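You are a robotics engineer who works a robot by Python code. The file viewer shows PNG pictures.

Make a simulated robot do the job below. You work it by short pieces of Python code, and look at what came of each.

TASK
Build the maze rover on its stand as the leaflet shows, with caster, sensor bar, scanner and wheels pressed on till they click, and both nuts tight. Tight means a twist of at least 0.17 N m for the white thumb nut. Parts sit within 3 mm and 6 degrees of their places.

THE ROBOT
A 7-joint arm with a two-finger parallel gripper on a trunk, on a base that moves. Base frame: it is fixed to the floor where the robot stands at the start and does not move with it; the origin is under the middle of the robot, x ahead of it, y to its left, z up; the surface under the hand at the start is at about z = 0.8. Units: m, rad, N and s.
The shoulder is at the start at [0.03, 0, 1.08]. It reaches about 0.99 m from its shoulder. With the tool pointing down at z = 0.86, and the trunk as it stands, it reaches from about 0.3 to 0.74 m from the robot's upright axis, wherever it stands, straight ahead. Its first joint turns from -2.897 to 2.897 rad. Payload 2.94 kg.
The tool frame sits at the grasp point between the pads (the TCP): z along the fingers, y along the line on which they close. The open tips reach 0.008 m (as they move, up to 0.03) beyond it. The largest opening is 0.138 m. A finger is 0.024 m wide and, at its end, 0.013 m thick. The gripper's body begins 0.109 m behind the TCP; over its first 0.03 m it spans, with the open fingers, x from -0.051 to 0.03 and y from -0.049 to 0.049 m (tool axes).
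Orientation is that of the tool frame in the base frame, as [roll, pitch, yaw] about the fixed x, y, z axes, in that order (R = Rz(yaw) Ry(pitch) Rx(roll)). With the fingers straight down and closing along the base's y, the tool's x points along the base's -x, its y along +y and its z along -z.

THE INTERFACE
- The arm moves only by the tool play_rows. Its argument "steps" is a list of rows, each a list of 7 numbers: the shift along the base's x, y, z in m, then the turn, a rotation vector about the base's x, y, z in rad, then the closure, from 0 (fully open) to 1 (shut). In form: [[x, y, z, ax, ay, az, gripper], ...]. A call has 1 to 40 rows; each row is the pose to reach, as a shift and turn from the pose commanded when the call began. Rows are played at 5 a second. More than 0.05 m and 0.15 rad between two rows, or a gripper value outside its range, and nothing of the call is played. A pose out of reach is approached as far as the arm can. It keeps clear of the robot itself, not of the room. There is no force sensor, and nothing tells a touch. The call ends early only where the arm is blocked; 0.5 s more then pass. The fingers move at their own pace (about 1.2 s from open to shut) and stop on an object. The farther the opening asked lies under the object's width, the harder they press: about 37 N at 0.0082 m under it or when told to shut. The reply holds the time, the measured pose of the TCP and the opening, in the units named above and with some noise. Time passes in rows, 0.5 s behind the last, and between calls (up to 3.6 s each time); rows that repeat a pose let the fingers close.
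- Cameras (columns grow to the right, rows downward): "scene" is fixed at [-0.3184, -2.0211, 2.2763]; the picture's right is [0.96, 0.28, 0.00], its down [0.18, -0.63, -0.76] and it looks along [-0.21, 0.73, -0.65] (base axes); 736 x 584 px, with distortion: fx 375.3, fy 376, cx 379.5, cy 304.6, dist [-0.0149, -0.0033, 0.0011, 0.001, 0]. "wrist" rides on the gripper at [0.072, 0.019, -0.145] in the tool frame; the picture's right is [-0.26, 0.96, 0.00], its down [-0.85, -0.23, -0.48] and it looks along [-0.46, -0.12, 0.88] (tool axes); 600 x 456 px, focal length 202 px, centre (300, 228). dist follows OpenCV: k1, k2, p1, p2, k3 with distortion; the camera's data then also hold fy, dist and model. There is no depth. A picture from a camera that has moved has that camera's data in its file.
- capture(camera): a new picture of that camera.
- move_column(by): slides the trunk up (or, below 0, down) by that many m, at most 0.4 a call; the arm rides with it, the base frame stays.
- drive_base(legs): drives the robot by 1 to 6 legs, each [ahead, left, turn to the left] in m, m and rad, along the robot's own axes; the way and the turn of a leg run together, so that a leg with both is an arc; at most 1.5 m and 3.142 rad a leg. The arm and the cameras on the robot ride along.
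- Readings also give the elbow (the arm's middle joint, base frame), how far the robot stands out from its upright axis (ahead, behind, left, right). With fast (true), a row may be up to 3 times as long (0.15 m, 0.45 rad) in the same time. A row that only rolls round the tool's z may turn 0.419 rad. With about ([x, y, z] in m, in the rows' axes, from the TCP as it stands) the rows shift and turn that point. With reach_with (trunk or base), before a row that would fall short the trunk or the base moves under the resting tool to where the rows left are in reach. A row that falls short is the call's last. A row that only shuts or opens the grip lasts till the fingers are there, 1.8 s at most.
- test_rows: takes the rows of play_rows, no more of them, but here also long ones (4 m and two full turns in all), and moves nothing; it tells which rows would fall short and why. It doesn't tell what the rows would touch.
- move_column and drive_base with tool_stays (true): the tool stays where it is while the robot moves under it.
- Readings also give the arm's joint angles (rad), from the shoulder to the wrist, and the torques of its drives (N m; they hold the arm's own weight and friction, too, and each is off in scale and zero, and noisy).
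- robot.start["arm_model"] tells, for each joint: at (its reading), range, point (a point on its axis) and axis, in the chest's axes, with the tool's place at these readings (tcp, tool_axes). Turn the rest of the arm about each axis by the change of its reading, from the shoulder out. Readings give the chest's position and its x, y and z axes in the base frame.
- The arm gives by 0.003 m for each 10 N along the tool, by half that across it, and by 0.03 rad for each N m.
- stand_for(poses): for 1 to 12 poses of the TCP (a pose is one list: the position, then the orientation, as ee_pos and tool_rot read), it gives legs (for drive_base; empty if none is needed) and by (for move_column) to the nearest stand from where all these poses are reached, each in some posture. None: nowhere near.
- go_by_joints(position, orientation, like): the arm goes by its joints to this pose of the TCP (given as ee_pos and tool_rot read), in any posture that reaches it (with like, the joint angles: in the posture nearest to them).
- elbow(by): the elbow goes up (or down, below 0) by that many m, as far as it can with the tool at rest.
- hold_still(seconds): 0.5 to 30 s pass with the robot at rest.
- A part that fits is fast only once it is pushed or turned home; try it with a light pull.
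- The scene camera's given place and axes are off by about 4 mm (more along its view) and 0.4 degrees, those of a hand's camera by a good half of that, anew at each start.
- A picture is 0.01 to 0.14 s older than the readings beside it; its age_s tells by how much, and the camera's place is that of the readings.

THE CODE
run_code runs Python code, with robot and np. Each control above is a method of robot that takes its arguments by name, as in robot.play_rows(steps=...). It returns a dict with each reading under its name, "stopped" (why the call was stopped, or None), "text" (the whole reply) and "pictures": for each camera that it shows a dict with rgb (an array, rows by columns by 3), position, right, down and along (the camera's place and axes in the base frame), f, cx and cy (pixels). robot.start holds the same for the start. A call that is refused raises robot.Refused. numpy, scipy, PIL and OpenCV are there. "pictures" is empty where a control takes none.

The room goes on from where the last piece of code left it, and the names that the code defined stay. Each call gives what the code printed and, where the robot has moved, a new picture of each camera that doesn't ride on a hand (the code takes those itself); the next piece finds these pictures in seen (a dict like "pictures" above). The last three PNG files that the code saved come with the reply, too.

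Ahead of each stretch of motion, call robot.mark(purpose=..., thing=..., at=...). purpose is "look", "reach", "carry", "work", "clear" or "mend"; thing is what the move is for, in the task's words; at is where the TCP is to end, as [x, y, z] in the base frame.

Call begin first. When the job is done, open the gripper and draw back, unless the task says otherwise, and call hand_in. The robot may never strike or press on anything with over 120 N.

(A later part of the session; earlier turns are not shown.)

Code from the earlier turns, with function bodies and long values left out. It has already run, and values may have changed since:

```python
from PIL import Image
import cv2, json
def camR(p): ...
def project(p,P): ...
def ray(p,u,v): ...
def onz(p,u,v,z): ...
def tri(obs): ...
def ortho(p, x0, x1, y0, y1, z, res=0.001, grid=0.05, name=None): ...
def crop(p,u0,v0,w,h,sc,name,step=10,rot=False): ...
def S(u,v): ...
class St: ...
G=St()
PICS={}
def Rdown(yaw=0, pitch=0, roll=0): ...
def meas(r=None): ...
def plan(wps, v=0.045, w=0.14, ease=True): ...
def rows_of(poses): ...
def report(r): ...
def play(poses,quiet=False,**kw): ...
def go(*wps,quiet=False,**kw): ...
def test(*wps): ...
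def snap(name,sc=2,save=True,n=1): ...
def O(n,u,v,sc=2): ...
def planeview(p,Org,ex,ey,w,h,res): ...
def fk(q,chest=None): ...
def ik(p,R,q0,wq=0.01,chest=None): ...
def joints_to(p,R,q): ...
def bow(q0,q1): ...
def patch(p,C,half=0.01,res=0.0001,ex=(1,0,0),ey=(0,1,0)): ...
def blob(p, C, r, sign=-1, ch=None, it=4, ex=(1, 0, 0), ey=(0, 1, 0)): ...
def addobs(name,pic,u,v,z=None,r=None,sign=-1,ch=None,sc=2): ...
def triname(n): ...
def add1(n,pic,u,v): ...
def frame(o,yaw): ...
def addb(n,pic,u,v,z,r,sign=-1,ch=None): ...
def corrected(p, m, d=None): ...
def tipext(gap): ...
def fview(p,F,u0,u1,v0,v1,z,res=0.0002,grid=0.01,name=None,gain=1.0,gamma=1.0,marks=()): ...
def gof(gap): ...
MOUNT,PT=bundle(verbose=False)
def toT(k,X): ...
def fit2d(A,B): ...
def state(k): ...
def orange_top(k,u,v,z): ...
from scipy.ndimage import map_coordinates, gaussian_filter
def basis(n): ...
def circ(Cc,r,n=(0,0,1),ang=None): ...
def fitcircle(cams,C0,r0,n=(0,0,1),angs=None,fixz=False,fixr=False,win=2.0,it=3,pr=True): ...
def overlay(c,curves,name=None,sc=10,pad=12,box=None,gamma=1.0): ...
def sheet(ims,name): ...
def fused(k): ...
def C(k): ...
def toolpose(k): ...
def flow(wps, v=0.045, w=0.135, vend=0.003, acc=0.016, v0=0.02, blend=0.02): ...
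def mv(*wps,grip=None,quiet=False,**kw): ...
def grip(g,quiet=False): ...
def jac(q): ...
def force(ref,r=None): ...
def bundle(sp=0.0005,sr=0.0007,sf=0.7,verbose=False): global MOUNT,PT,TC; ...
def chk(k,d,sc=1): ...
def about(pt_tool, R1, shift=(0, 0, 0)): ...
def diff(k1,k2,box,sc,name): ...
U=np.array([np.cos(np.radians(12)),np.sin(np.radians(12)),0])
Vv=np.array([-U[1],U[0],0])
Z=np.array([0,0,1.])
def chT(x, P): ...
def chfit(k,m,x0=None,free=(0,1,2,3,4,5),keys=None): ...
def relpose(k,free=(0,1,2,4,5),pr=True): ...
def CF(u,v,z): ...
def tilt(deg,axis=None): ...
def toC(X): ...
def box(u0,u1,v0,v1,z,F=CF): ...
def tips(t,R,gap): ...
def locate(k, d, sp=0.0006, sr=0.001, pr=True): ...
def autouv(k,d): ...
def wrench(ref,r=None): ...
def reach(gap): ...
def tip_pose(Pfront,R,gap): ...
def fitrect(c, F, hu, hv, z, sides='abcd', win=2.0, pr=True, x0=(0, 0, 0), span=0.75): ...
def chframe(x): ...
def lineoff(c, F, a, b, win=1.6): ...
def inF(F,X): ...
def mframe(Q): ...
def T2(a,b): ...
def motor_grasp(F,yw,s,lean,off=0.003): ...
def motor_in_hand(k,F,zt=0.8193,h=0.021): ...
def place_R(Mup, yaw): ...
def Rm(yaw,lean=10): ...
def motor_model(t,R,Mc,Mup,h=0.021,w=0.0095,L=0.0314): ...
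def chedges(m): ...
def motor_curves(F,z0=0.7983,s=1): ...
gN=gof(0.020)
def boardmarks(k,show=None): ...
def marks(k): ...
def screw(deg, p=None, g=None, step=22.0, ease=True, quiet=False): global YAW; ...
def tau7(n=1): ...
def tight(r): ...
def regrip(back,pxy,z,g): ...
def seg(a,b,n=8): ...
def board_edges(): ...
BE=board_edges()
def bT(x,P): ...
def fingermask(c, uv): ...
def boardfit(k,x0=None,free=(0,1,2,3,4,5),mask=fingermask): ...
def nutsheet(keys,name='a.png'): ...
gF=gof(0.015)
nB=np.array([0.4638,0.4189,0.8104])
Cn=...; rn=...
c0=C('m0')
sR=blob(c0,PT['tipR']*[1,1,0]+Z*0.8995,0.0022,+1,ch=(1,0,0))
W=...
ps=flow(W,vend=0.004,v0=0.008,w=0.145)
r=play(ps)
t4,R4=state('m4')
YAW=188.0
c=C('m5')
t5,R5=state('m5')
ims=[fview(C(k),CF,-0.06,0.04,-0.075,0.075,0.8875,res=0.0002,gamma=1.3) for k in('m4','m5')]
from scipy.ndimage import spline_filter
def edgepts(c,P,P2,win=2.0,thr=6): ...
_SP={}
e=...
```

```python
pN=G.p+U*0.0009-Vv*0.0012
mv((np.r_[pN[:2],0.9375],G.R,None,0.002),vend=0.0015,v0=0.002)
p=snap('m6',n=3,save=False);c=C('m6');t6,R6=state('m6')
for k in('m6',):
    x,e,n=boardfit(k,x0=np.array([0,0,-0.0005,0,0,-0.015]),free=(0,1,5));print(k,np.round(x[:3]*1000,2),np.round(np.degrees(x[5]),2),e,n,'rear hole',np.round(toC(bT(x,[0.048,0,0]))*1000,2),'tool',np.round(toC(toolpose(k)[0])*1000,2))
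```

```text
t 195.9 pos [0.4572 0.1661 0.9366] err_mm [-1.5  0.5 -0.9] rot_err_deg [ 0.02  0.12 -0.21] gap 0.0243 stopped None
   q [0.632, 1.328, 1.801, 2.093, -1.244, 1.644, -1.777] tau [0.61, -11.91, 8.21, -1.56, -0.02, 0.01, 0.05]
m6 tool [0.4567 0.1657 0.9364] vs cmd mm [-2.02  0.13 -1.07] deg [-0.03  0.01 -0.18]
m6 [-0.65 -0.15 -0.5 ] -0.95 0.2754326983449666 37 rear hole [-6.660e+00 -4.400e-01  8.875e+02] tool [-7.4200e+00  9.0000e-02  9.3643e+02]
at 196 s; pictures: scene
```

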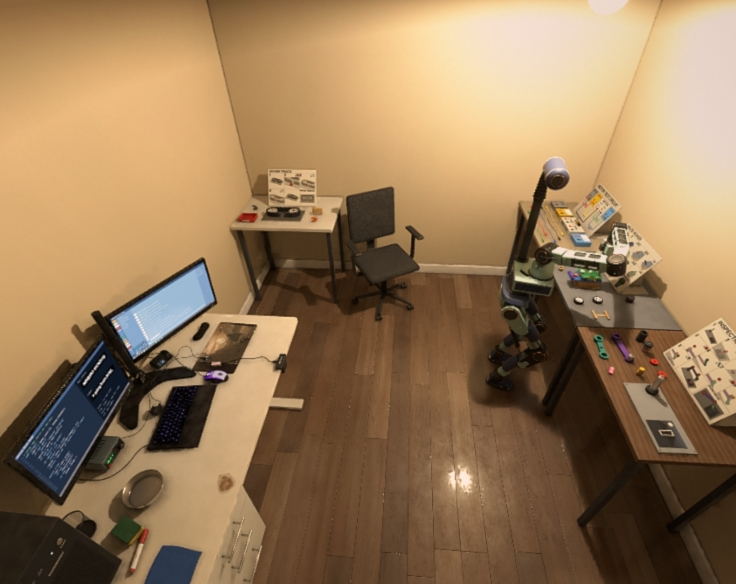

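```python
REF=G.last
r=mv((np.r_[pN[:2],0.9310],G.R,None,0.003),vend=0.002,v0=0.002)
print('F',force(REF))
if r['ee_pos'][2]<0.9322:
    r=mv((np.r_[pN[0]-0.0004,pN[1]+0.0002,0.9228],G.R,None,0.003),vend=0.002,v0=0.003);print('F',force(REF))
p=snap('m7',n=3,save=False);c=C('m7');t7,R7=state('m7');print(np.round(toC(t7)*1000,2))
crop(c,260,170,80,70,12,'a.png')
```

```text
t 196.8 pos [0.4579 0.1657 0.9318] err_mm [-0.8  0.1  0.8] rot_err_deg [ 0.03  0.   -0.21] gap 0.0243 stopped None
   q [0.634, 1.333, 1.789, 2.098, -1.255, 1.635, -1.777] tau [0.17, -11.41, 8.25, -1.47, -0.01, 0.01, 0.01]
F [-0.1  0.1 -0.4]
t 197.5 pos [0.4571 0.1679 0.9269] err_mm [-1.2  2.1  4.1] rot_err_deg [-0.09 -0.01 -0.21] gap 0.0243 stopped None
   q [0.632, 1.337, 1.777, 2.103, -1.265, 1.627, -1.775] tau [-0.93, -10.35, 5.88, -0.49, 0.23, -0.64, 0.04]
F [-0.8  2.5 -8. ]
m7 tool [0.4573 0.1672 0.9277] vs cmd mm [-1.    1.36  4.88] deg [-0.11 -0.02 -0.2 ]
[ -6.53   1.35 927.68]
at 198 s; pictures: scene, a.png
```

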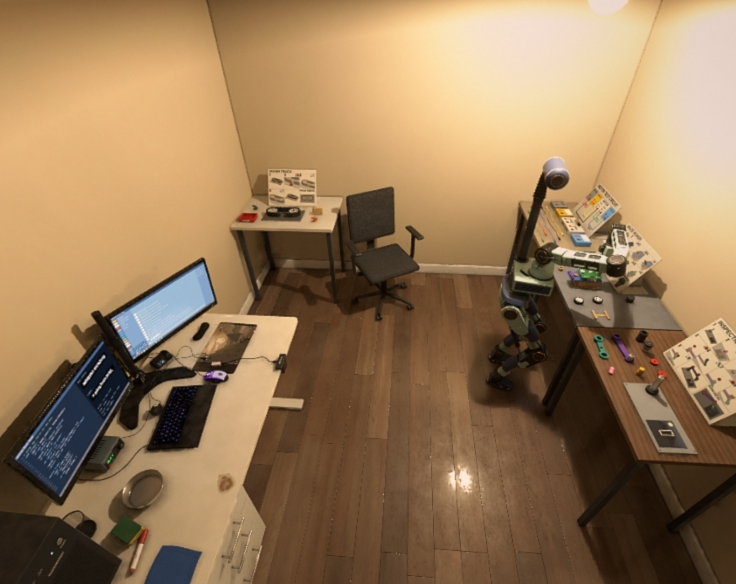

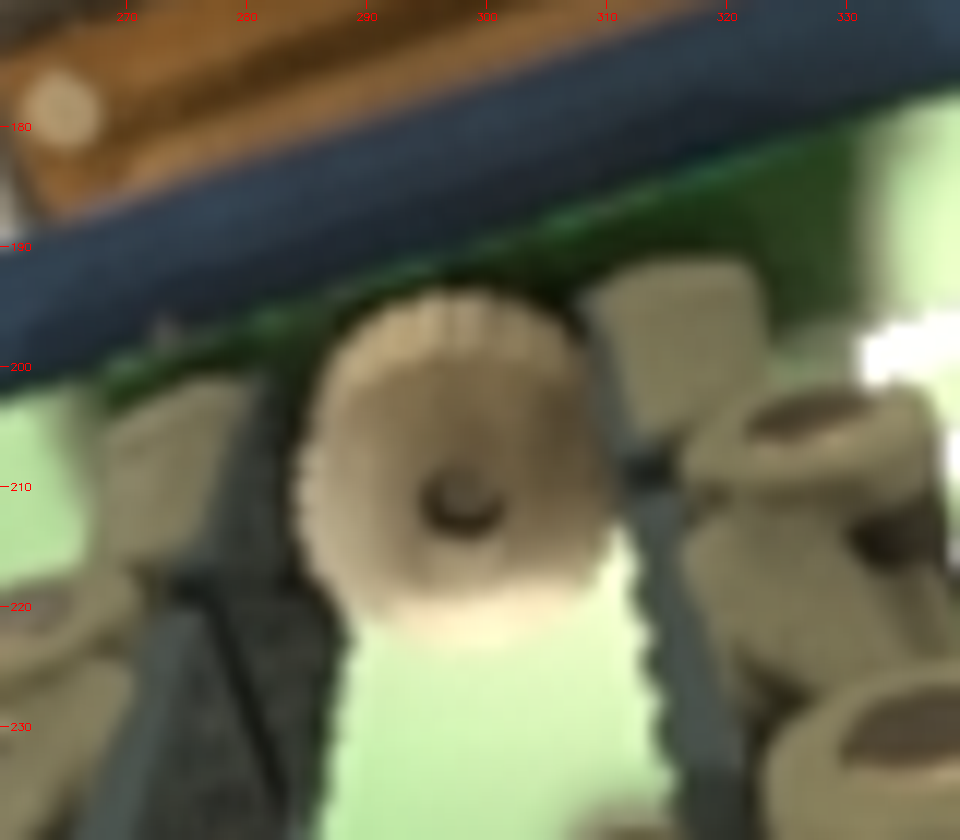

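```python
robot.mark(purpose='work',thing='white thumb nut',at=[0.4572,0.1668,0.9225])
pxy=np.array([0.4572,0.1668])
r=screw(310,p=np.r_[pxy,0.9232],step=21)
print(r["joints allow a turn about the tool's z of"],r['elbow'])
p=snap('m8',n=2,save=False);c=C('m8');t8,R8=state('m8')
nutsheet(['m7','m8'])
crop(c,200,120,200,150,5,'b.png')
```

```text
t 201.1 pos [0.4583 0.1658 0.9245] err_mm [ 1.1 -1.   1.3] rot_err_deg [-0.1  -0.05 -0.07] gap 0.0243 stopped None
   q [0.342, 0.375, 0.906, 2.105, -0.403, 0.841, 2.936] tau [-0.34, -7.37, 3.3, -3.55, 0.75, -0.11, 0.07]
[0.175, -6.283] [0.2541, -0.0264, 1.4053]
m8 tool [0.4575 0.1658 0.9242] vs cmd mm [ 0.3  -1.05  0.99] deg [-0.14 -0.06 -0.03]
at 201 s; pictures: scene, a.png, b.png
```

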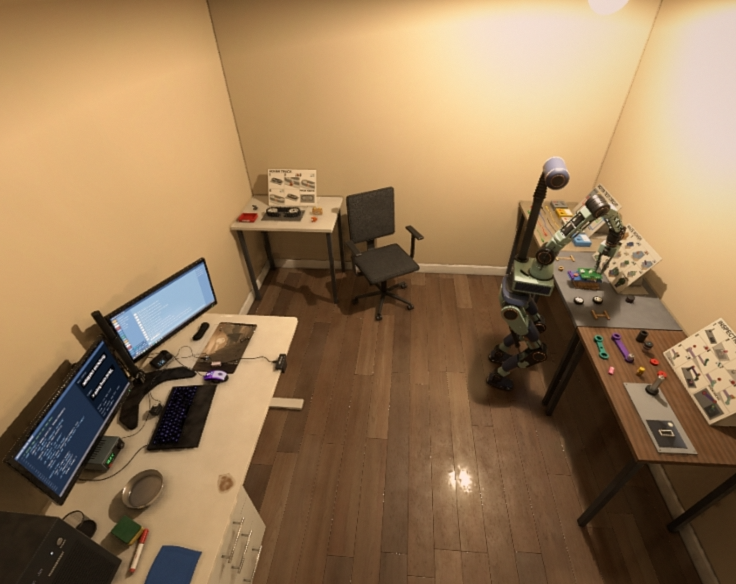

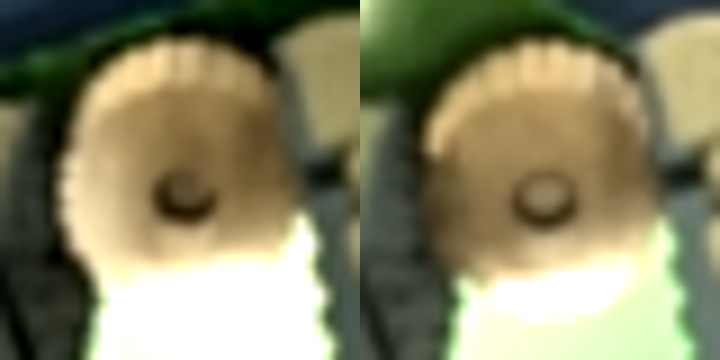

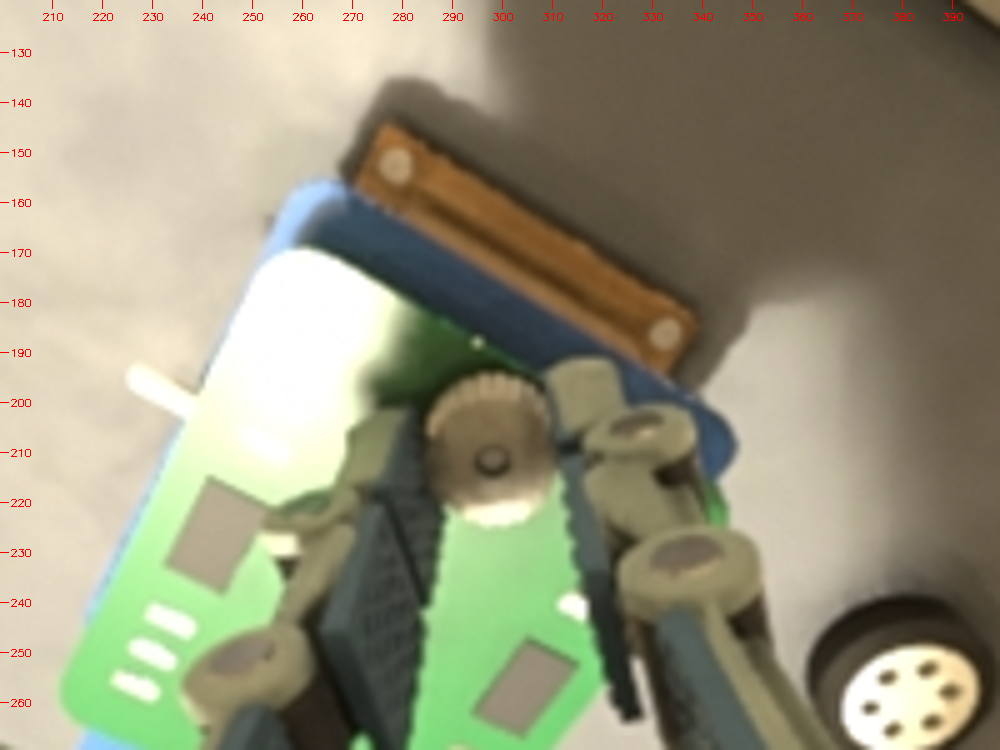

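```python
pxy=np.array([0.4573,0.1665])
done=False
for s,(z0,z1,chunks) in enumerate([(0.9240,0.9225,(300,)),(0.9236,0.9220,(170,125))]):
    r=regrip(305 if s==0 else 295,pxy,z0,gN)
    snap('m9_%d'%s,n=2,save=False)
    for k,a in enumerate(chunks):
        r=screw(a,p=np.r_[pxy,z1] if k==0 else None,step=21)
        if tight(r)>0.13: done=True;break
    snap('m10_%d'%s,n=2,save=False)
    if done: break
print(done,YAW,r["joints allow a turn about the tool's z of"])
nutsheet([k for k in('m9_0','m10_0','m9_1','m10_1') if k in PICS])
```

```text
t 205.2 pos [0.4563 0.1659 0.9232] err_mm [-1.  -0.6 -0.8] rot_err_deg [0.08 0.18 0.49] gap 0.0328 stopped None
   q [0.658, 1.213, 1.702, 2.107, -1.194, 1.496, -1.742] tau [0.21, -11.32, 7.9, -2.95, -0.01, 0.12, -0.04]
t 205.7 pos [0.4565 0.166  0.9232] err_mm [-0.8 -0.5 -0.8] rot_err_deg [ 0.08  0.23 -0.14] gap 0.0245 stopped None
   q [0.658, 1.211, 1.702, 2.107, -1.194, 1.494, -1.735] tau [0.94, -11.16, 8.02, -2.22, 0.05, 0.07, -0.05]
t 209.3 pos [0.4569 0.1663 0.9231] err_mm [-0.4 -0.2  0.6] rot_err_deg [-0.17 -0.21 -0.2 ] gap 0.0245 stopped None
   q [0.295, 0.353, 0.843, 2.112, -0.363, 0.822, 2.815] tau [-0.85, -9.25, 3.12, -5.66, 0.48, -0.24, -0.01]
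t 213.3 pos [0.4564 0.1675 0.9234] err_mm [-0.9  1.  -0.2] rot_err_deg [0.04 0.11 0.34] gap 0.0327 stopped None
   q [0.656, 1.203, 1.695, 2.108, -1.19, 1.485, -1.653] tau [0.19, -11.75, 7.82, -2.44, 0.17, -0.01, 0.03]
t 213.8 pos [0.4564 0.1671 0.9233] err_mm [-0.9  0.6 -0.3] rot_err_deg [0.04 0.11 0.34] gap 0.0246 stopped None
   q [0.656, 1.203, 1.695, 2.108, -1.19, 1.485, -1.653] tau [-0.21, -11.58, 8.47, -2.74, 0.16, -0.14, -0.02]
t 216.2 pos [0.4593 0.1662 0.9231] err_mm [ 2.  -0.3  1.1] rot_err_deg [ 0.24 -0.2  -0.17] gap 0.0246 stopped None
   q [0.627, 0.677, 1.351, 2.108, -0.799, 1.023, 1.016] tau [-1.1, -7.72, 5.44, -2.77, 1.25, 0.39, 0.04]
t 218.2 pos [0.4577 0.1653 0.9233] err_mm [ 0.4 -1.2  1.3] rot_err_deg [-0.24  0.16 -0.38] gap 0.0246 stopped None
   q [0.307, 0.365, 0.86, 2.107, -0.379, 0.833, 2.831] tau [-1.07, -8.62, 3.13, -4.74, 0.71, -0.22, -0.02]
False -117.00000000000001 [0.349, -6.283]
at 218 s; pictures: scene, a.png
```

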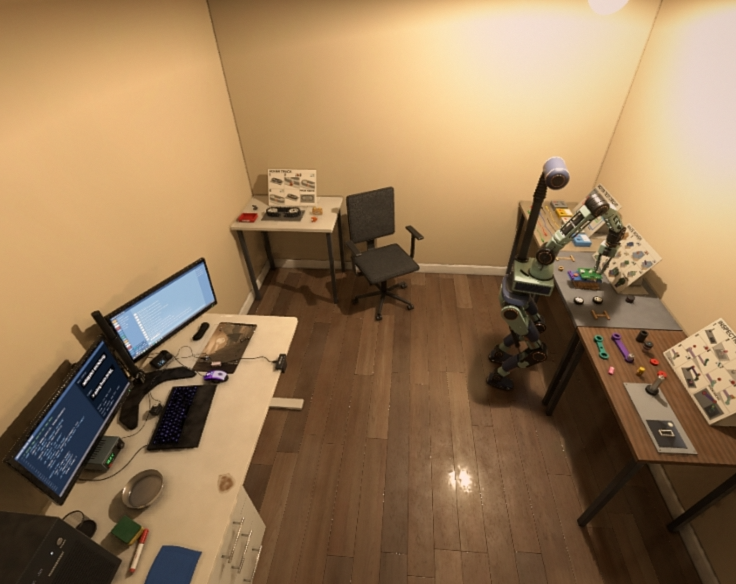

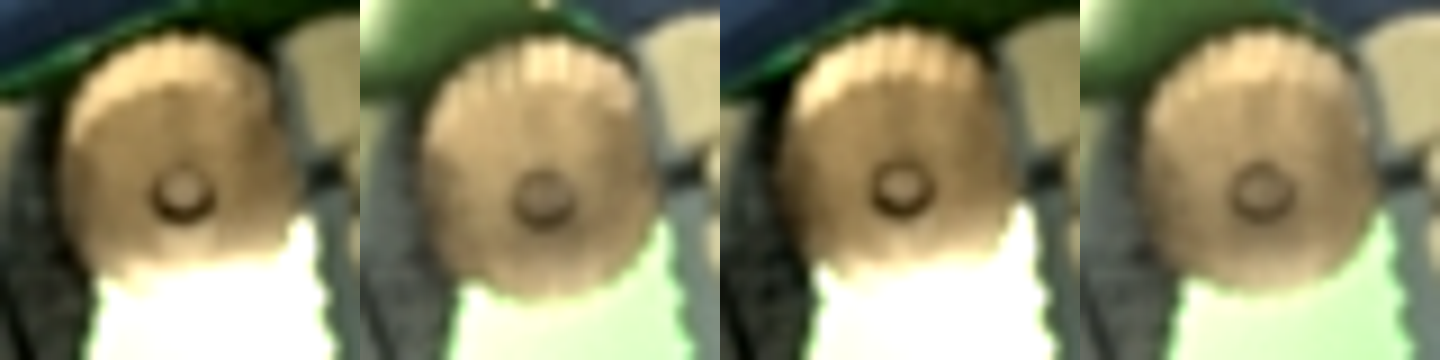

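```python
r=regrip(290,pxy,0.9230,gN)
snap('m11',n=2,save=False)
tot=0;done=False
for k,a in enumerate((170,60,45)):
    r=screw(a,p=np.r_[pxy,0.9216] if k==0 else None,step=21);tot+=a
    if tight(r)>0.13: done=True;break
print(done,tot,YAW,r["joints allow a turn about the tool's z of"])
snap('m12',n=2,save=False)
nutsheet(['m11','m12'])
```

```text
t 222.2 pos [0.4574 0.166  0.9218] err_mm [ 0.1 -0.5 -1.2] rot_err_deg [0.18 0.27 0.3 ] gap 0.0329 stopped None
   q [0.66, 1.201, 1.689, 2.11, -1.189, 1.475, -1.571] tau [-0.08, -11.89, 8.32, -2.48, 0.15, 0.11, 0.05]
t 223.0 pos [0.4573 0.1661 0.9219] err_mm [ 0.  -0.4 -1.1] rot_err_deg [ 0.25  0.32 -0.16] gap 0.0247 stopped None
   q [0.66, 1.199, 1.688, 2.11, -1.189, 1.475, -1.564] tau [0.48, -11.96, 7.6, -2.52, 0.1, -0.01, 0.01]
t 225.4 pos [0.4583 0.1666 0.9219] err_mm [1.  0.1 0.3] rot_err_deg [-0.01 -0.52 -0.16] gap 0.0249 stopped None
   q [0.623, 0.668, 1.346, 2.114, -0.798, 1.016, 1.103] tau [-0.42, -8.64, 5.48, -2.69, 1.02, 0.52, 0.05]
t 227.1 pos [0.4569 0.1681 0.9224] err_mm [-0.4  1.6  0.8] rot_err_deg [ 0.24 -0.16  0.01] gap 0.0244 stopped None
   q [0.501, 0.478, 1.121, 2.115, -0.564, 0.883, 1.946] tau [1.58, -8.83, 2.96, -4.56, 0.13, 0.87, -0.03]
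t 228.4 pos [0.4587 0.1674 0.9215] err_mm [ 1.4  0.9 -0.1] rot_err_deg [-0.12 -0.3   0.09] gap 0.0249 stopped None
   q [0.354, 0.387, 0.925, 2.112, -0.429, 0.831, 2.611] tau [0.56, -8.33, 2.05, -3.21, 0.49, 1.01, 0.22]
True 275 -102.00000000000006 [0.524, -6.283]
at 228 s; pictures: scene, a.png
```

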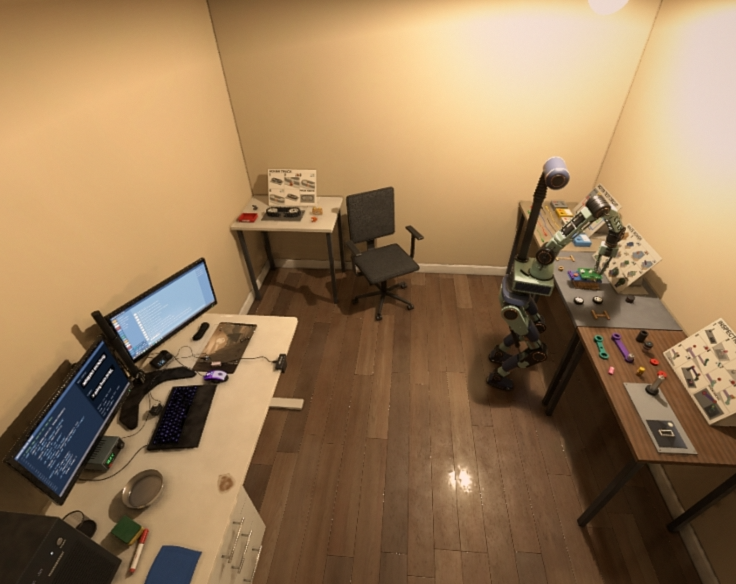

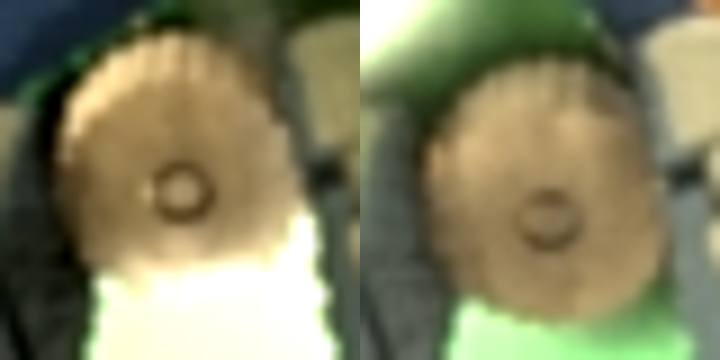

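```python
r=grip(gF)
snap('m13a',n=2,save=False)
r=screw(9)
snap('m13',n=2,save=False);state('m13')
nutsheet(['m12','m13a','m13'])
```

```text
t 228.9 pos [0.4588 0.1674 0.9215] err_mm [ 1.5  0.9 -0.1] rot_err_deg [-0.16 -0.18 -0.19] gap 0.0249 stopped None
   q [0.354, 0.387, 0.925, 2.112, -0.428, 0.833, 2.613] tau [0.59, -8.96, 2.51, -3.82, 0.61, 0.99, 0.18]
t 229.6 pos [0.4576 0.1672 0.922 ] err_mm [0.3 0.7 0.4] rot_err_deg [-0.11 -0.3   0.39] gap 0.0249 stopped None
   q [0.323, 0.37, 0.881, 2.114, -0.398, 0.822, 2.733] tau [0.3, -8.89, 2.7, -3.95, 0.91, 0.87, 0.37]
m13 tool [0.4581 0.1673 0.9211] vs cmd mm [ 0.77  0.78 -0.46] deg [-0.04 -0.35  0.3 ]
at 230 s; pictures: scene, a.png
```

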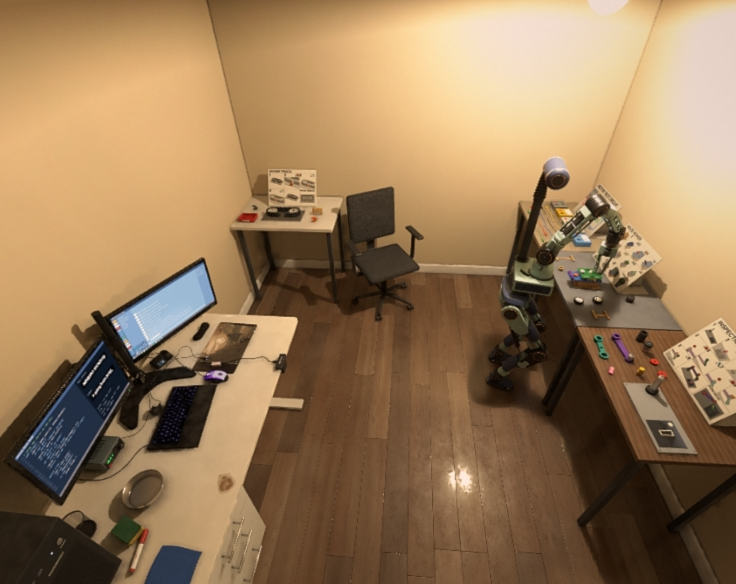

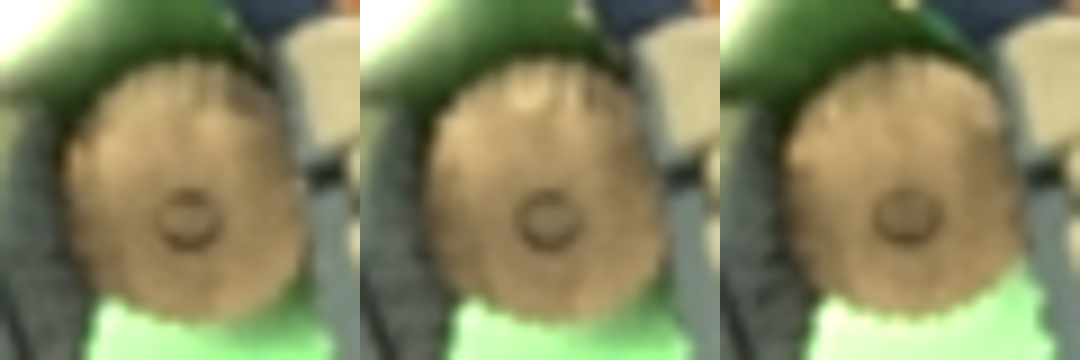

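```python
robot.mark(purpose='clear',thing='white thumb nut',at=[float(pxy[0]),float(pxy[1]),0.96])
r=grip(gof(0.038),quiet=True)
sc0=PT['scanT'].copy();print(sc0)
mv((np.r_[pxy,0.958],Rdown(YAW+6),gof(0.044)),vend=0.018,v0=0.01,quiet=True)
p=snap('n0',n=2,save=False)
W=[(np.r_[0.53,0.07,0.975],Rdown(-35),gof(0.066)),(np.r_[0.625,0.038,0.935],Rdown(35),None),(np.r_[sc0[:2],0.888],Rdown(55),None)]
ps=flow(W,vend=0.005,w=0.145);print(len(ps));print(robot.test_rows(steps=rows_of(ps[:40]))['text'])
robot.mark(purpose='reach',thing='scanner',at=[float(sc0[0]),float(sc0[1]),0.84])
r=play(ps)
p=snap('n1',n=3);c=C('n1');t1,R1=state('n1')
crop(C('n0'),170,100,230,200,5,'a.png',step=10)
u,v=project(c,sc0);crop(c,int(u)-45,int(v)-45,90,90,11,'b.png')
```

```text
[0.64722293 0.0522644  0.83080007]
21
every row is in reach
t 235.8 pos [0.6461 0.0531 0.8869] err_mm [-1.1  0.8 -1.1] rot_err_deg [ 0.16 -0.07  0.1 ] gap 0.0659 stopped None
   q [0.623, 1.061, 1.222, 1.557, -1.028, 1.274, -0.202] tau [0.78, -16.13, 7.7, -3.39, -0.02, 0.0, 0.04]
n1 tool [0.6453 0.0532 0.8871] vs cmd mm [-1.89  0.94 -0.93] deg [ 0.15 -0.    0.13]
at 236 s; pictures: scene, n1.png, a.png, b.png
```

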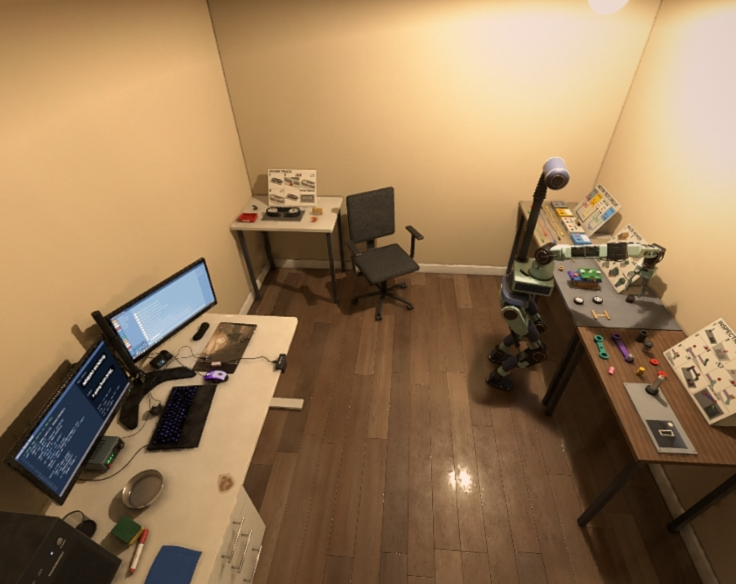

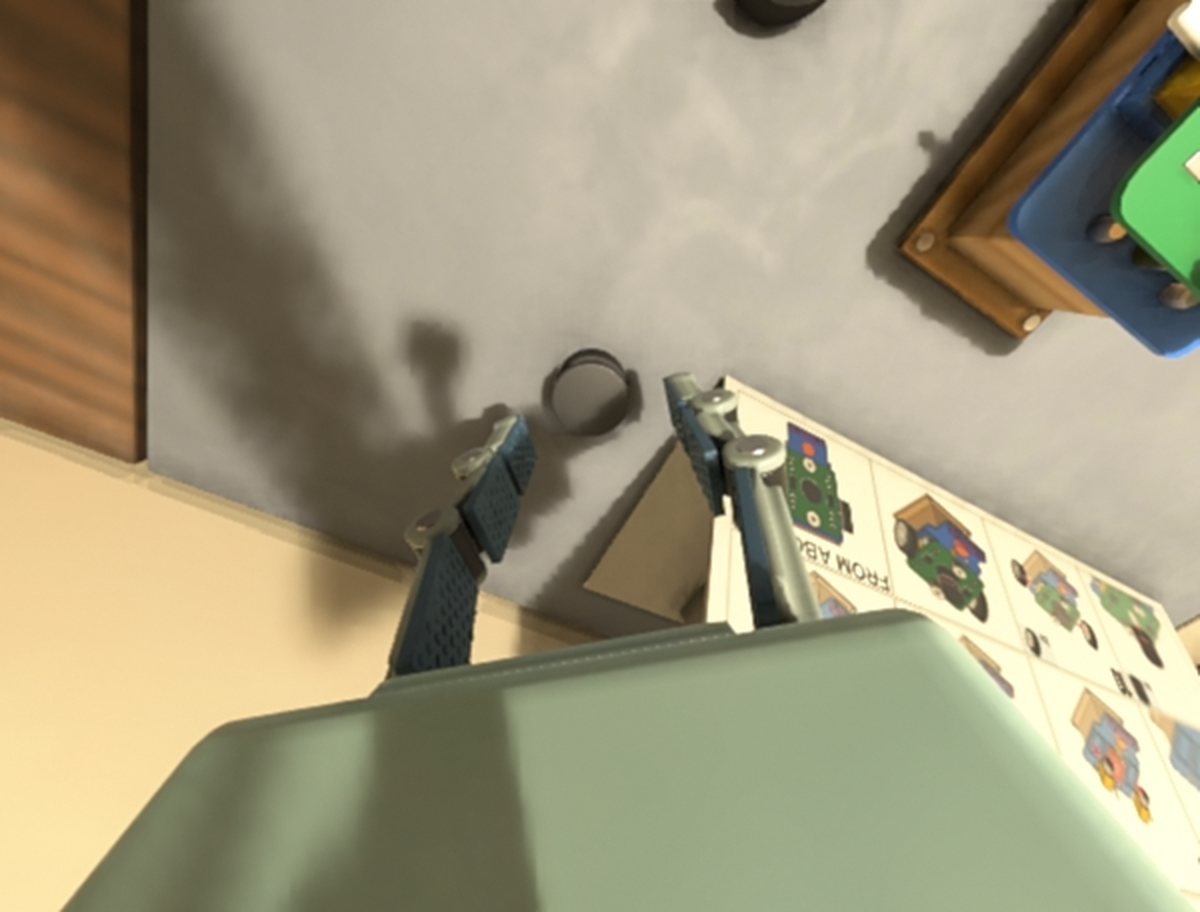

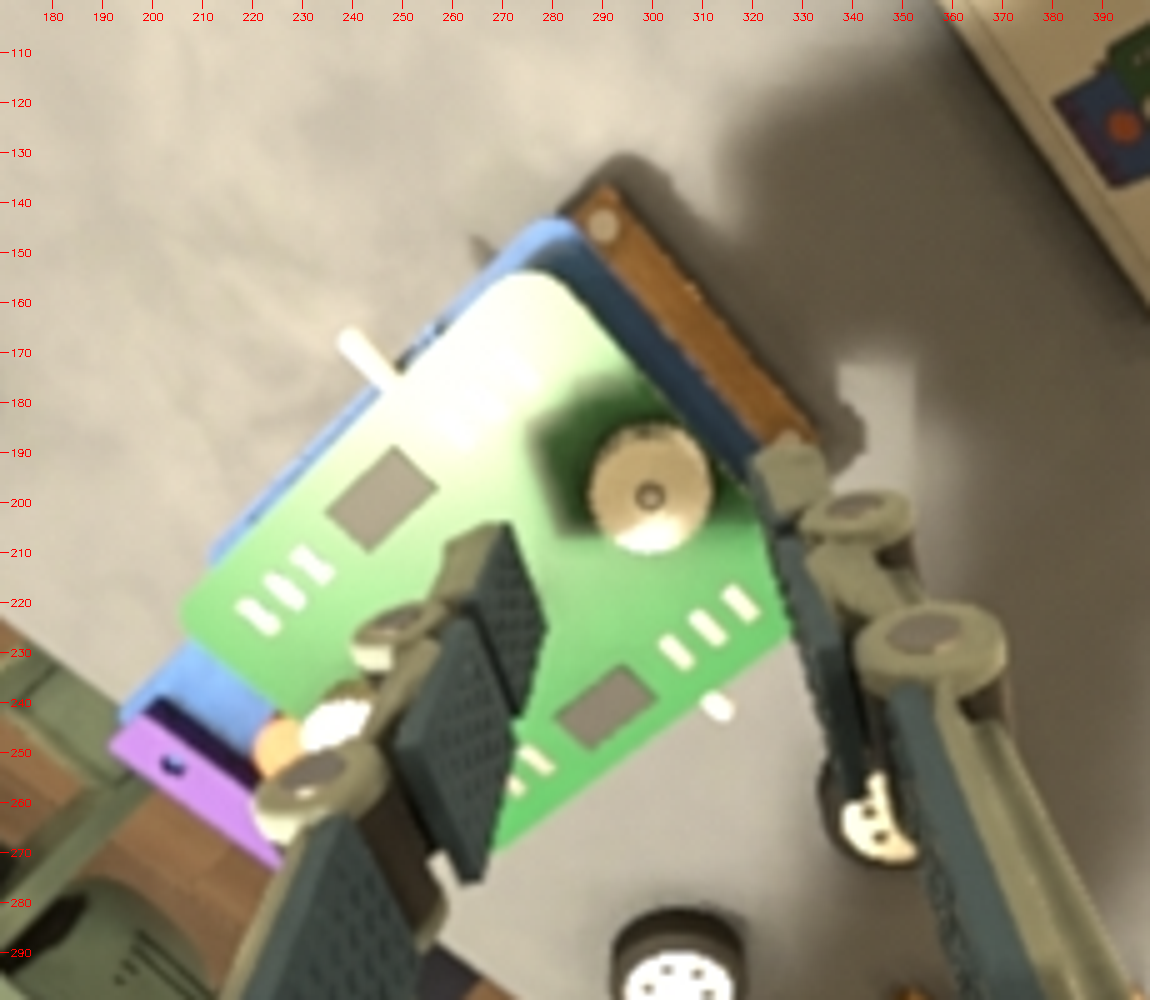

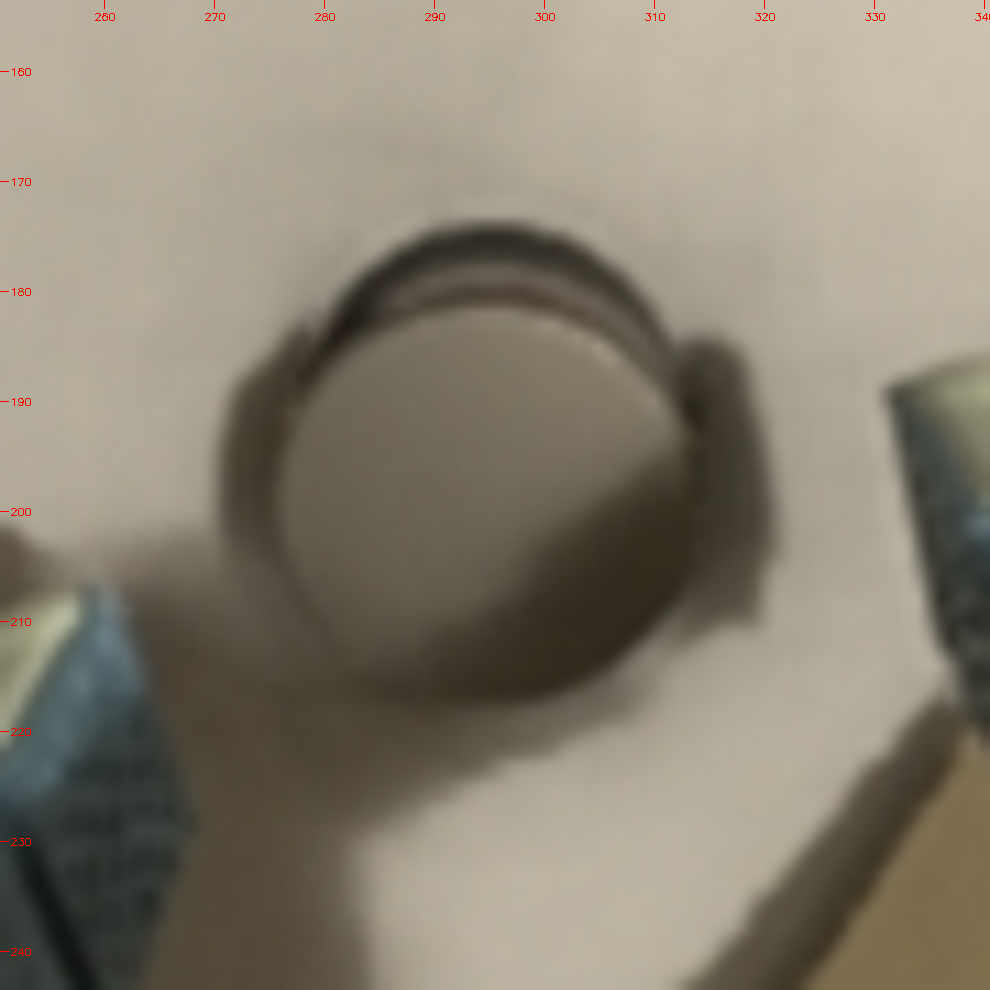

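```python
cj=C('j3')
Cs,rs=fitcircle([c,cj],np.array([0.6475,0.051,0.830]),0.0205,win=2.5)
Cs1,rs1=fitcircle([c],Cs,rs,fixz=True)
print(np.round(toT('n1',Cs1)*1000,2))
overlay(c,[circ(Cs1,rs1),circ(Cs1*[1,1,0]+Z*0.798,rs1)],'a.png',sc=12,pad=12,gamma=0.7)
overlay(cj,[circ(Cs,rs),circ(Cs*[1,1,0]+Z*0.798,rs)],'b.png',sc=16,pad=8,gamma=0.6)
```

```text
circle [0.6488 0.0513 0.8297] dia 0.0409 med px 0.18 n 116
circle [0.6488 0.0515 0.8297] dia 0.0406 med px 0.15 n 58
[-0.43 -3.95 57.33]
at 236 s; pictures: a.png, b.png
```

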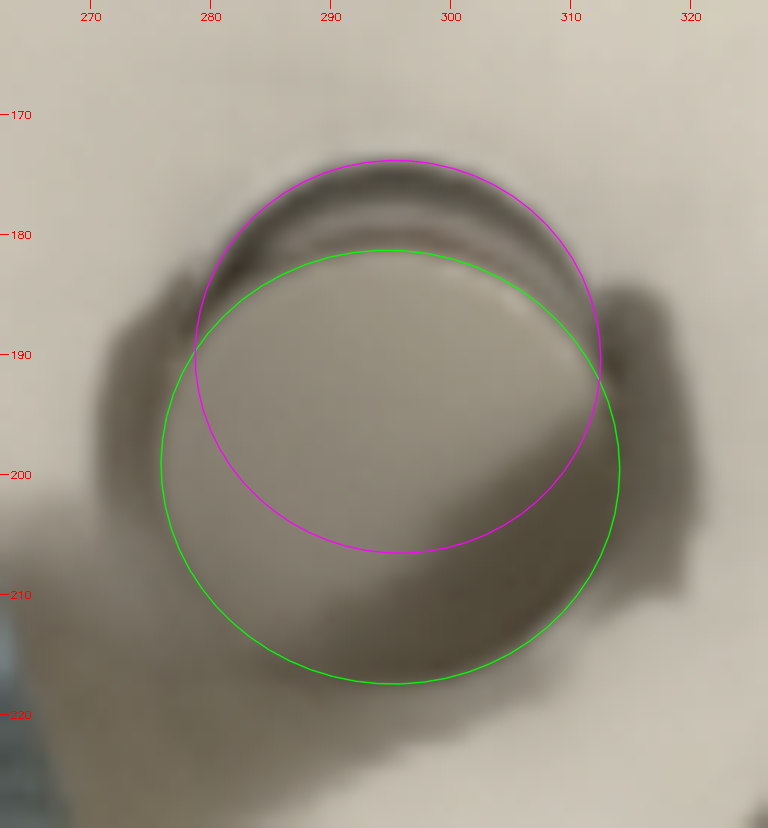

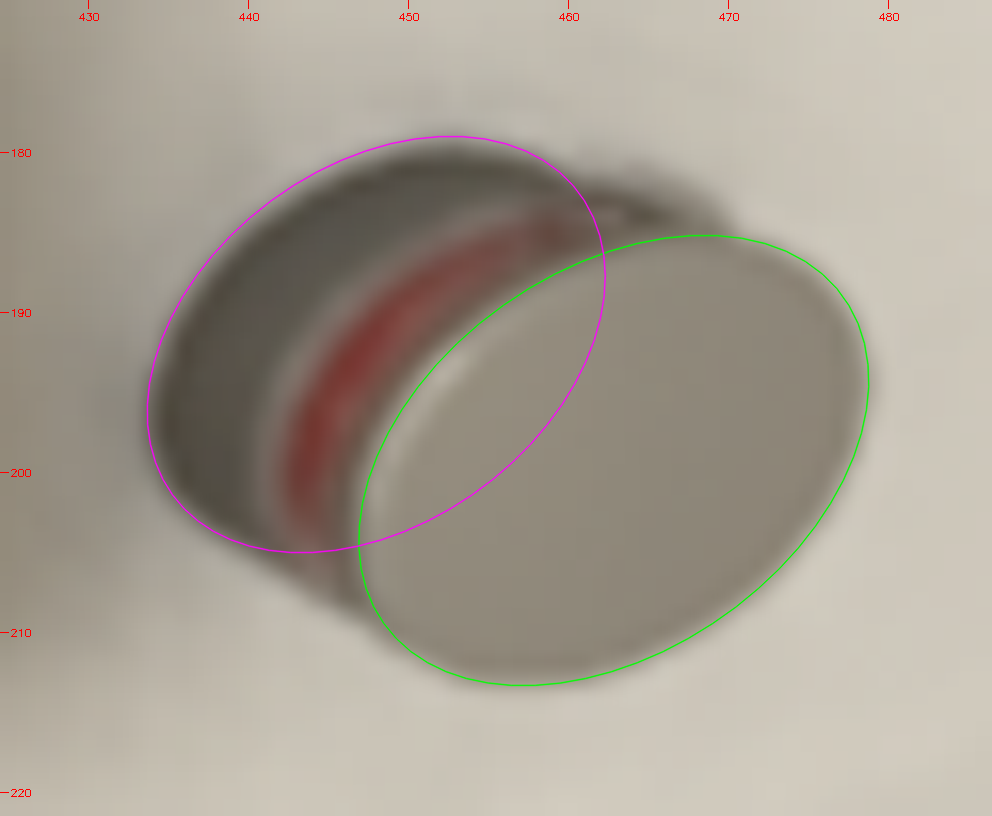

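```python
sc=np.array([0.6488,0.0514,0.8297])
mv((np.r_[sc[0]+0.001,sc[1]-0.0006,0.8378],G.R,gof(0.056)),vend=0.002,v0=0.012,acc=0.008)
p=snap('n2',n=3,save=False);c=C('n2');t2,R2=state('n2')
Cn,rn=fitcircle([c],sc,0.0203,fixz=True);e=toT('n2',Cn);print(np.round(e*1000,2))
overlay(c,[circ(Cn,rn)],'b.png',sc=10,pad=22,gamma=0.7)
gS=gof(0.030)
if abs(e[0])<0.0025 and abs(e[1])<0.003:
    r=grip(gS);p=snap('n3',n=3,save=False);c=C('n3');t3,R3=state('n3')
    Cn,rn=fitcircle([c],t3*[1,1,0]+Z*0.8297,0.0203,fixz=True);print(np.round(toT('n3',Cn)*1000,2))
    overlay(c,[circ(Cn,rn),circ(Cn*[1,1,0]+Z*0.798,rn)],'c.png',sc=10,pad=22,gamma=0.7)
```

```text
t 237.0 pos [0.6493 0.0512 0.8361] err_mm [-0.5  0.4 -1.7] rot_err_deg [ 0.16 -0.07  0.1 ] gap 0.056 stopped None
   q [0.599, 1.133, 1.159, 1.564, -1.093, 1.201, -0.182] tau [0.04, -16.11, 7.57, -3.42, 0.08, 0.18, -0.07]
n2 tool [0.6491 0.0517 0.8367] vs cmd mm [-0.68  0.93 -1.11] deg [0.18 0.01 0.12]
circle [0.6488 0.0507 0.8297] dia 0.0409 med px 0.11 n 58
[ 1.04 -0.32  6.99]
t 237.7 pos [0.6493 0.0512 0.8359] err_mm [-0.5  0.4 -1.9] rot_err_deg [ 0.16 -0.07  0.1 ] gap 0.0415 stopped None
   q [0.599, 1.133, 1.159, 1.564, -1.093, 1.201, -0.182] tau [0.67, -16.79, 7.82, -3.28, 0.03, 0.08, -0.05]
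n3 tool [0.6491 0.0518 0.8365] vs cmd mm [-0.69  0.98 -1.26] deg [0.18 0.01 0.12]
circle [0.6484 0.051  0.8297] dia 0.0408 med px 0.14 n 55
[1.01 0.12 6.84]
at 238 s; pictures: scene, b.png, c.png
```

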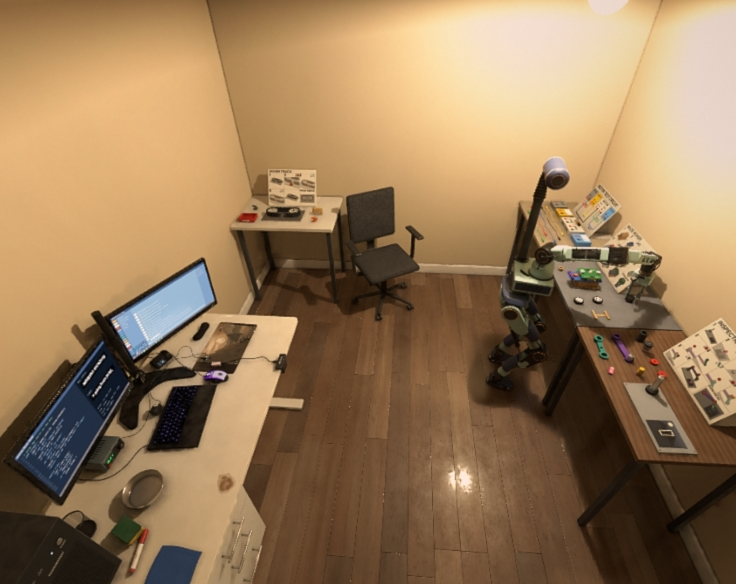

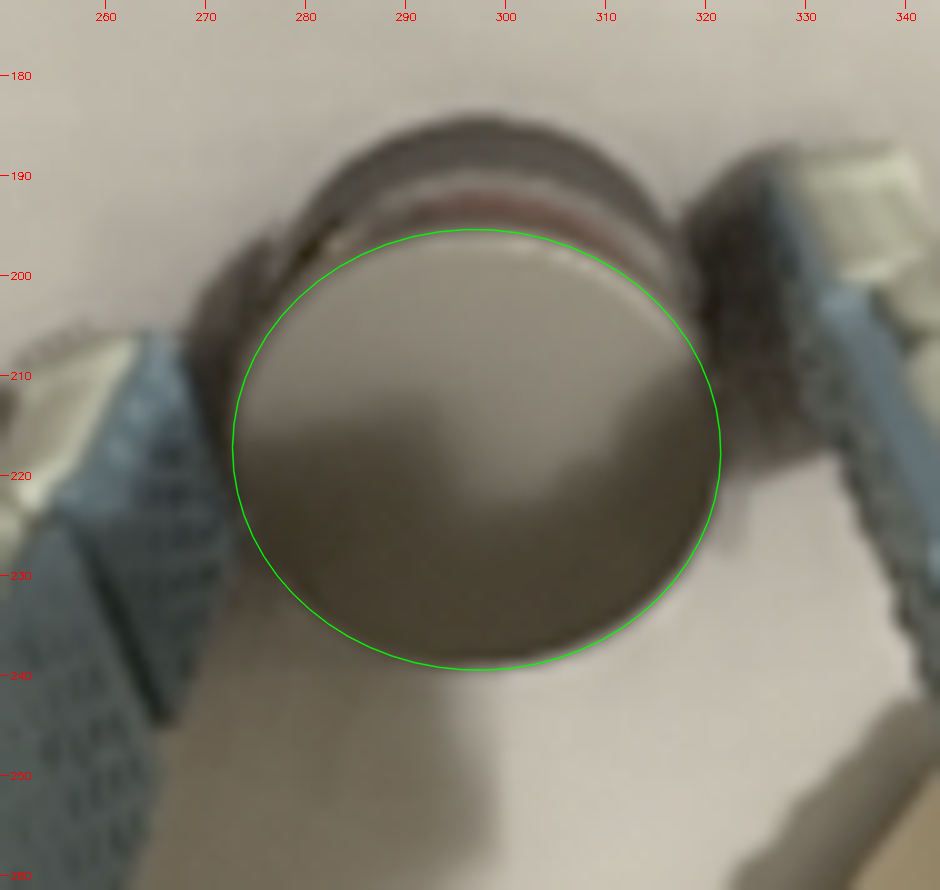

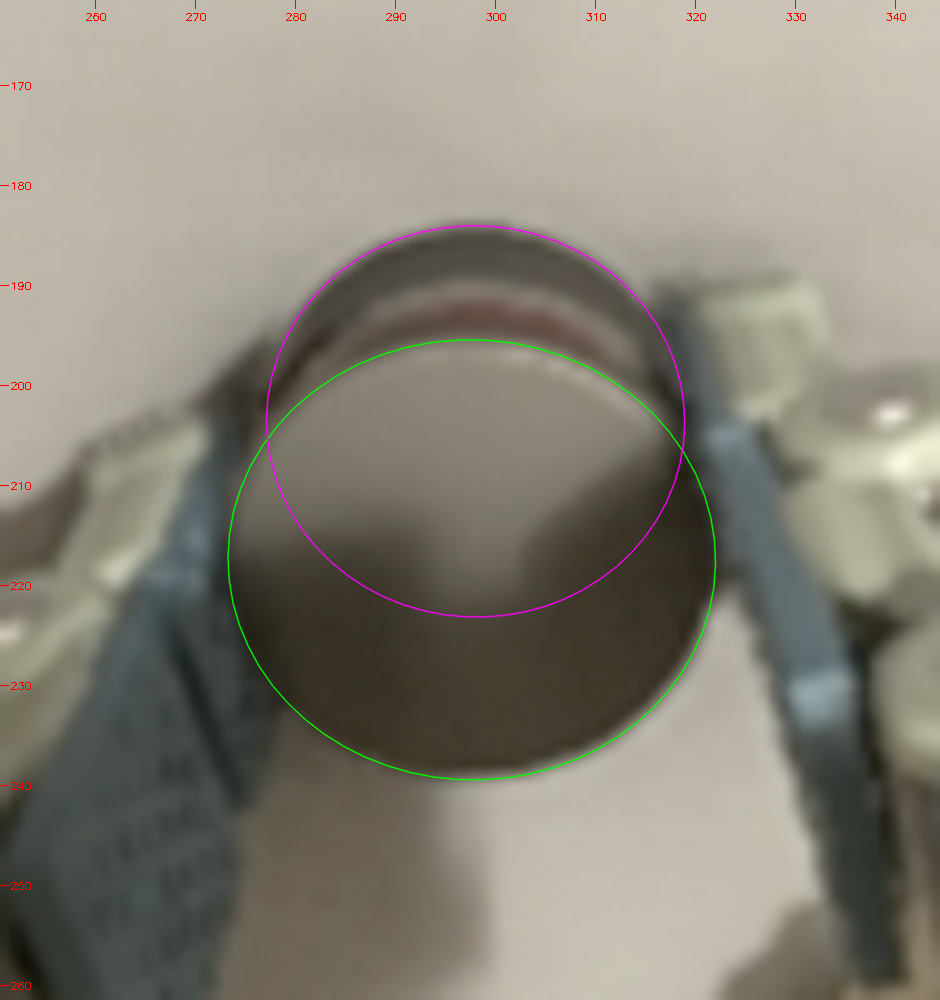

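```python
ST=np.array([0.0010,0.0001,0.0385])
Rs=Rdown(12)
pg=CF(-0.0546,0.0004,0.904)
def over(pt,R,off,z):
    q=np.array(pt)-R.apply(off);return np.r_[q[:2],z]
robot.mark(purpose='carry',thing='scanner',at=[float(x) for x in over(pg,Rs,ST,0.9263)])
r=mv((G.p+Z*0.025,G.R,None,0.02),(np.r_[0.60,0.045,0.945],Rdown(45),None),(np.r_[0.47,0.125,0.975],Rdown(20),None),(over(pg,Rs,ST,0.965),Rs,None,0.02),(over(pg,Rs,ST,0.947),Rs,None,0.008),vend=0.002,v0=0.008,w=0.145)
p=snap('n4',n=3,save=False);c=C('n4');t4,R4=state('n4')
crop(c,200,100,200,170,5,'a.png')
def scanmask(c,uv):
    poly=np.array([(252,203),(275,190),(285,180),(315,180),(336,184),(356,200),(372,225),(430,330),(180,345),(218,245)],np.int32)
    return np.array([cv2.pointPolygonTest(poly,(float(a),float(b)),False)>=0 for a,b in uv])
x,e,n=boardfit('n4',x0=np.array([-0.0005,0,-0.0005,0,0,-0.01]),free=(0,1,5),mask=scanmask);print(np.round(x[:3]*1000,2),np.round(np.degrees(x[5]),2),e,n,'peg',np.round(toC(bT(x,[0,0,0]))*1000,2),'scanner',np.round(toC(t4+R4.apply(ST))*1000,2))
Cn,rn=fitcircle([c],CF(-0.1025,0.001,0.8998),0.0122,fixz=True);print('front nut',np.round(toC(Cn)*1000,2))
Cn2,rn2=fitcircle([c],t4+R4.apply([0.001,0,0.0068]),0.0204,fixz=True);print('scanner top',np.round(toT('n4',Cn2)*1000,2))
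overlay(c,[circ(Cn,rn),circ(Cn2,rn2)]+[bT(x,P) for P in BE.values()],'b.png',sc=6,box=(210,120,390,260))
```

```text
t 241.0 pos [0.4106 0.1576 0.9463] err_mm [-0.9  1.3 -0.7] rot_err_deg [ 0.17 -0.08 -0.05] gap 0.0415 stopped None
   q [0.805, 0.515, 1.51, 2.232, -0.634, 0.974, 0.876] tau [0.91, -6.18, 4.56, -5.56, 0.06, 0.05, -0.04]
n4 tool [0.4108 0.157  0.9465] vs cmd mm [-0.75  0.64 -0.47] deg [ 0.2  -0.07  0.01]
[ 0.07 -0.38 -0.5 ] -0.6 0.20024068787817048 148 peg [-5.393e+01  1.200e-01  8.875e+02] scanner [-55.13   1.31 908.02]
circle [0.3644 0.147  0.8998] dia 0.0254 med px 0.09 n 62
front nut [-101.61    0.98  899.8 ]
circle [0.4099 0.1569 0.9397] dia 0.0405 med px 0.09 n 59
scanner top [0.87 0.07 6.8 ]
at 241 s; pictures: scene, a.png, b.png
```

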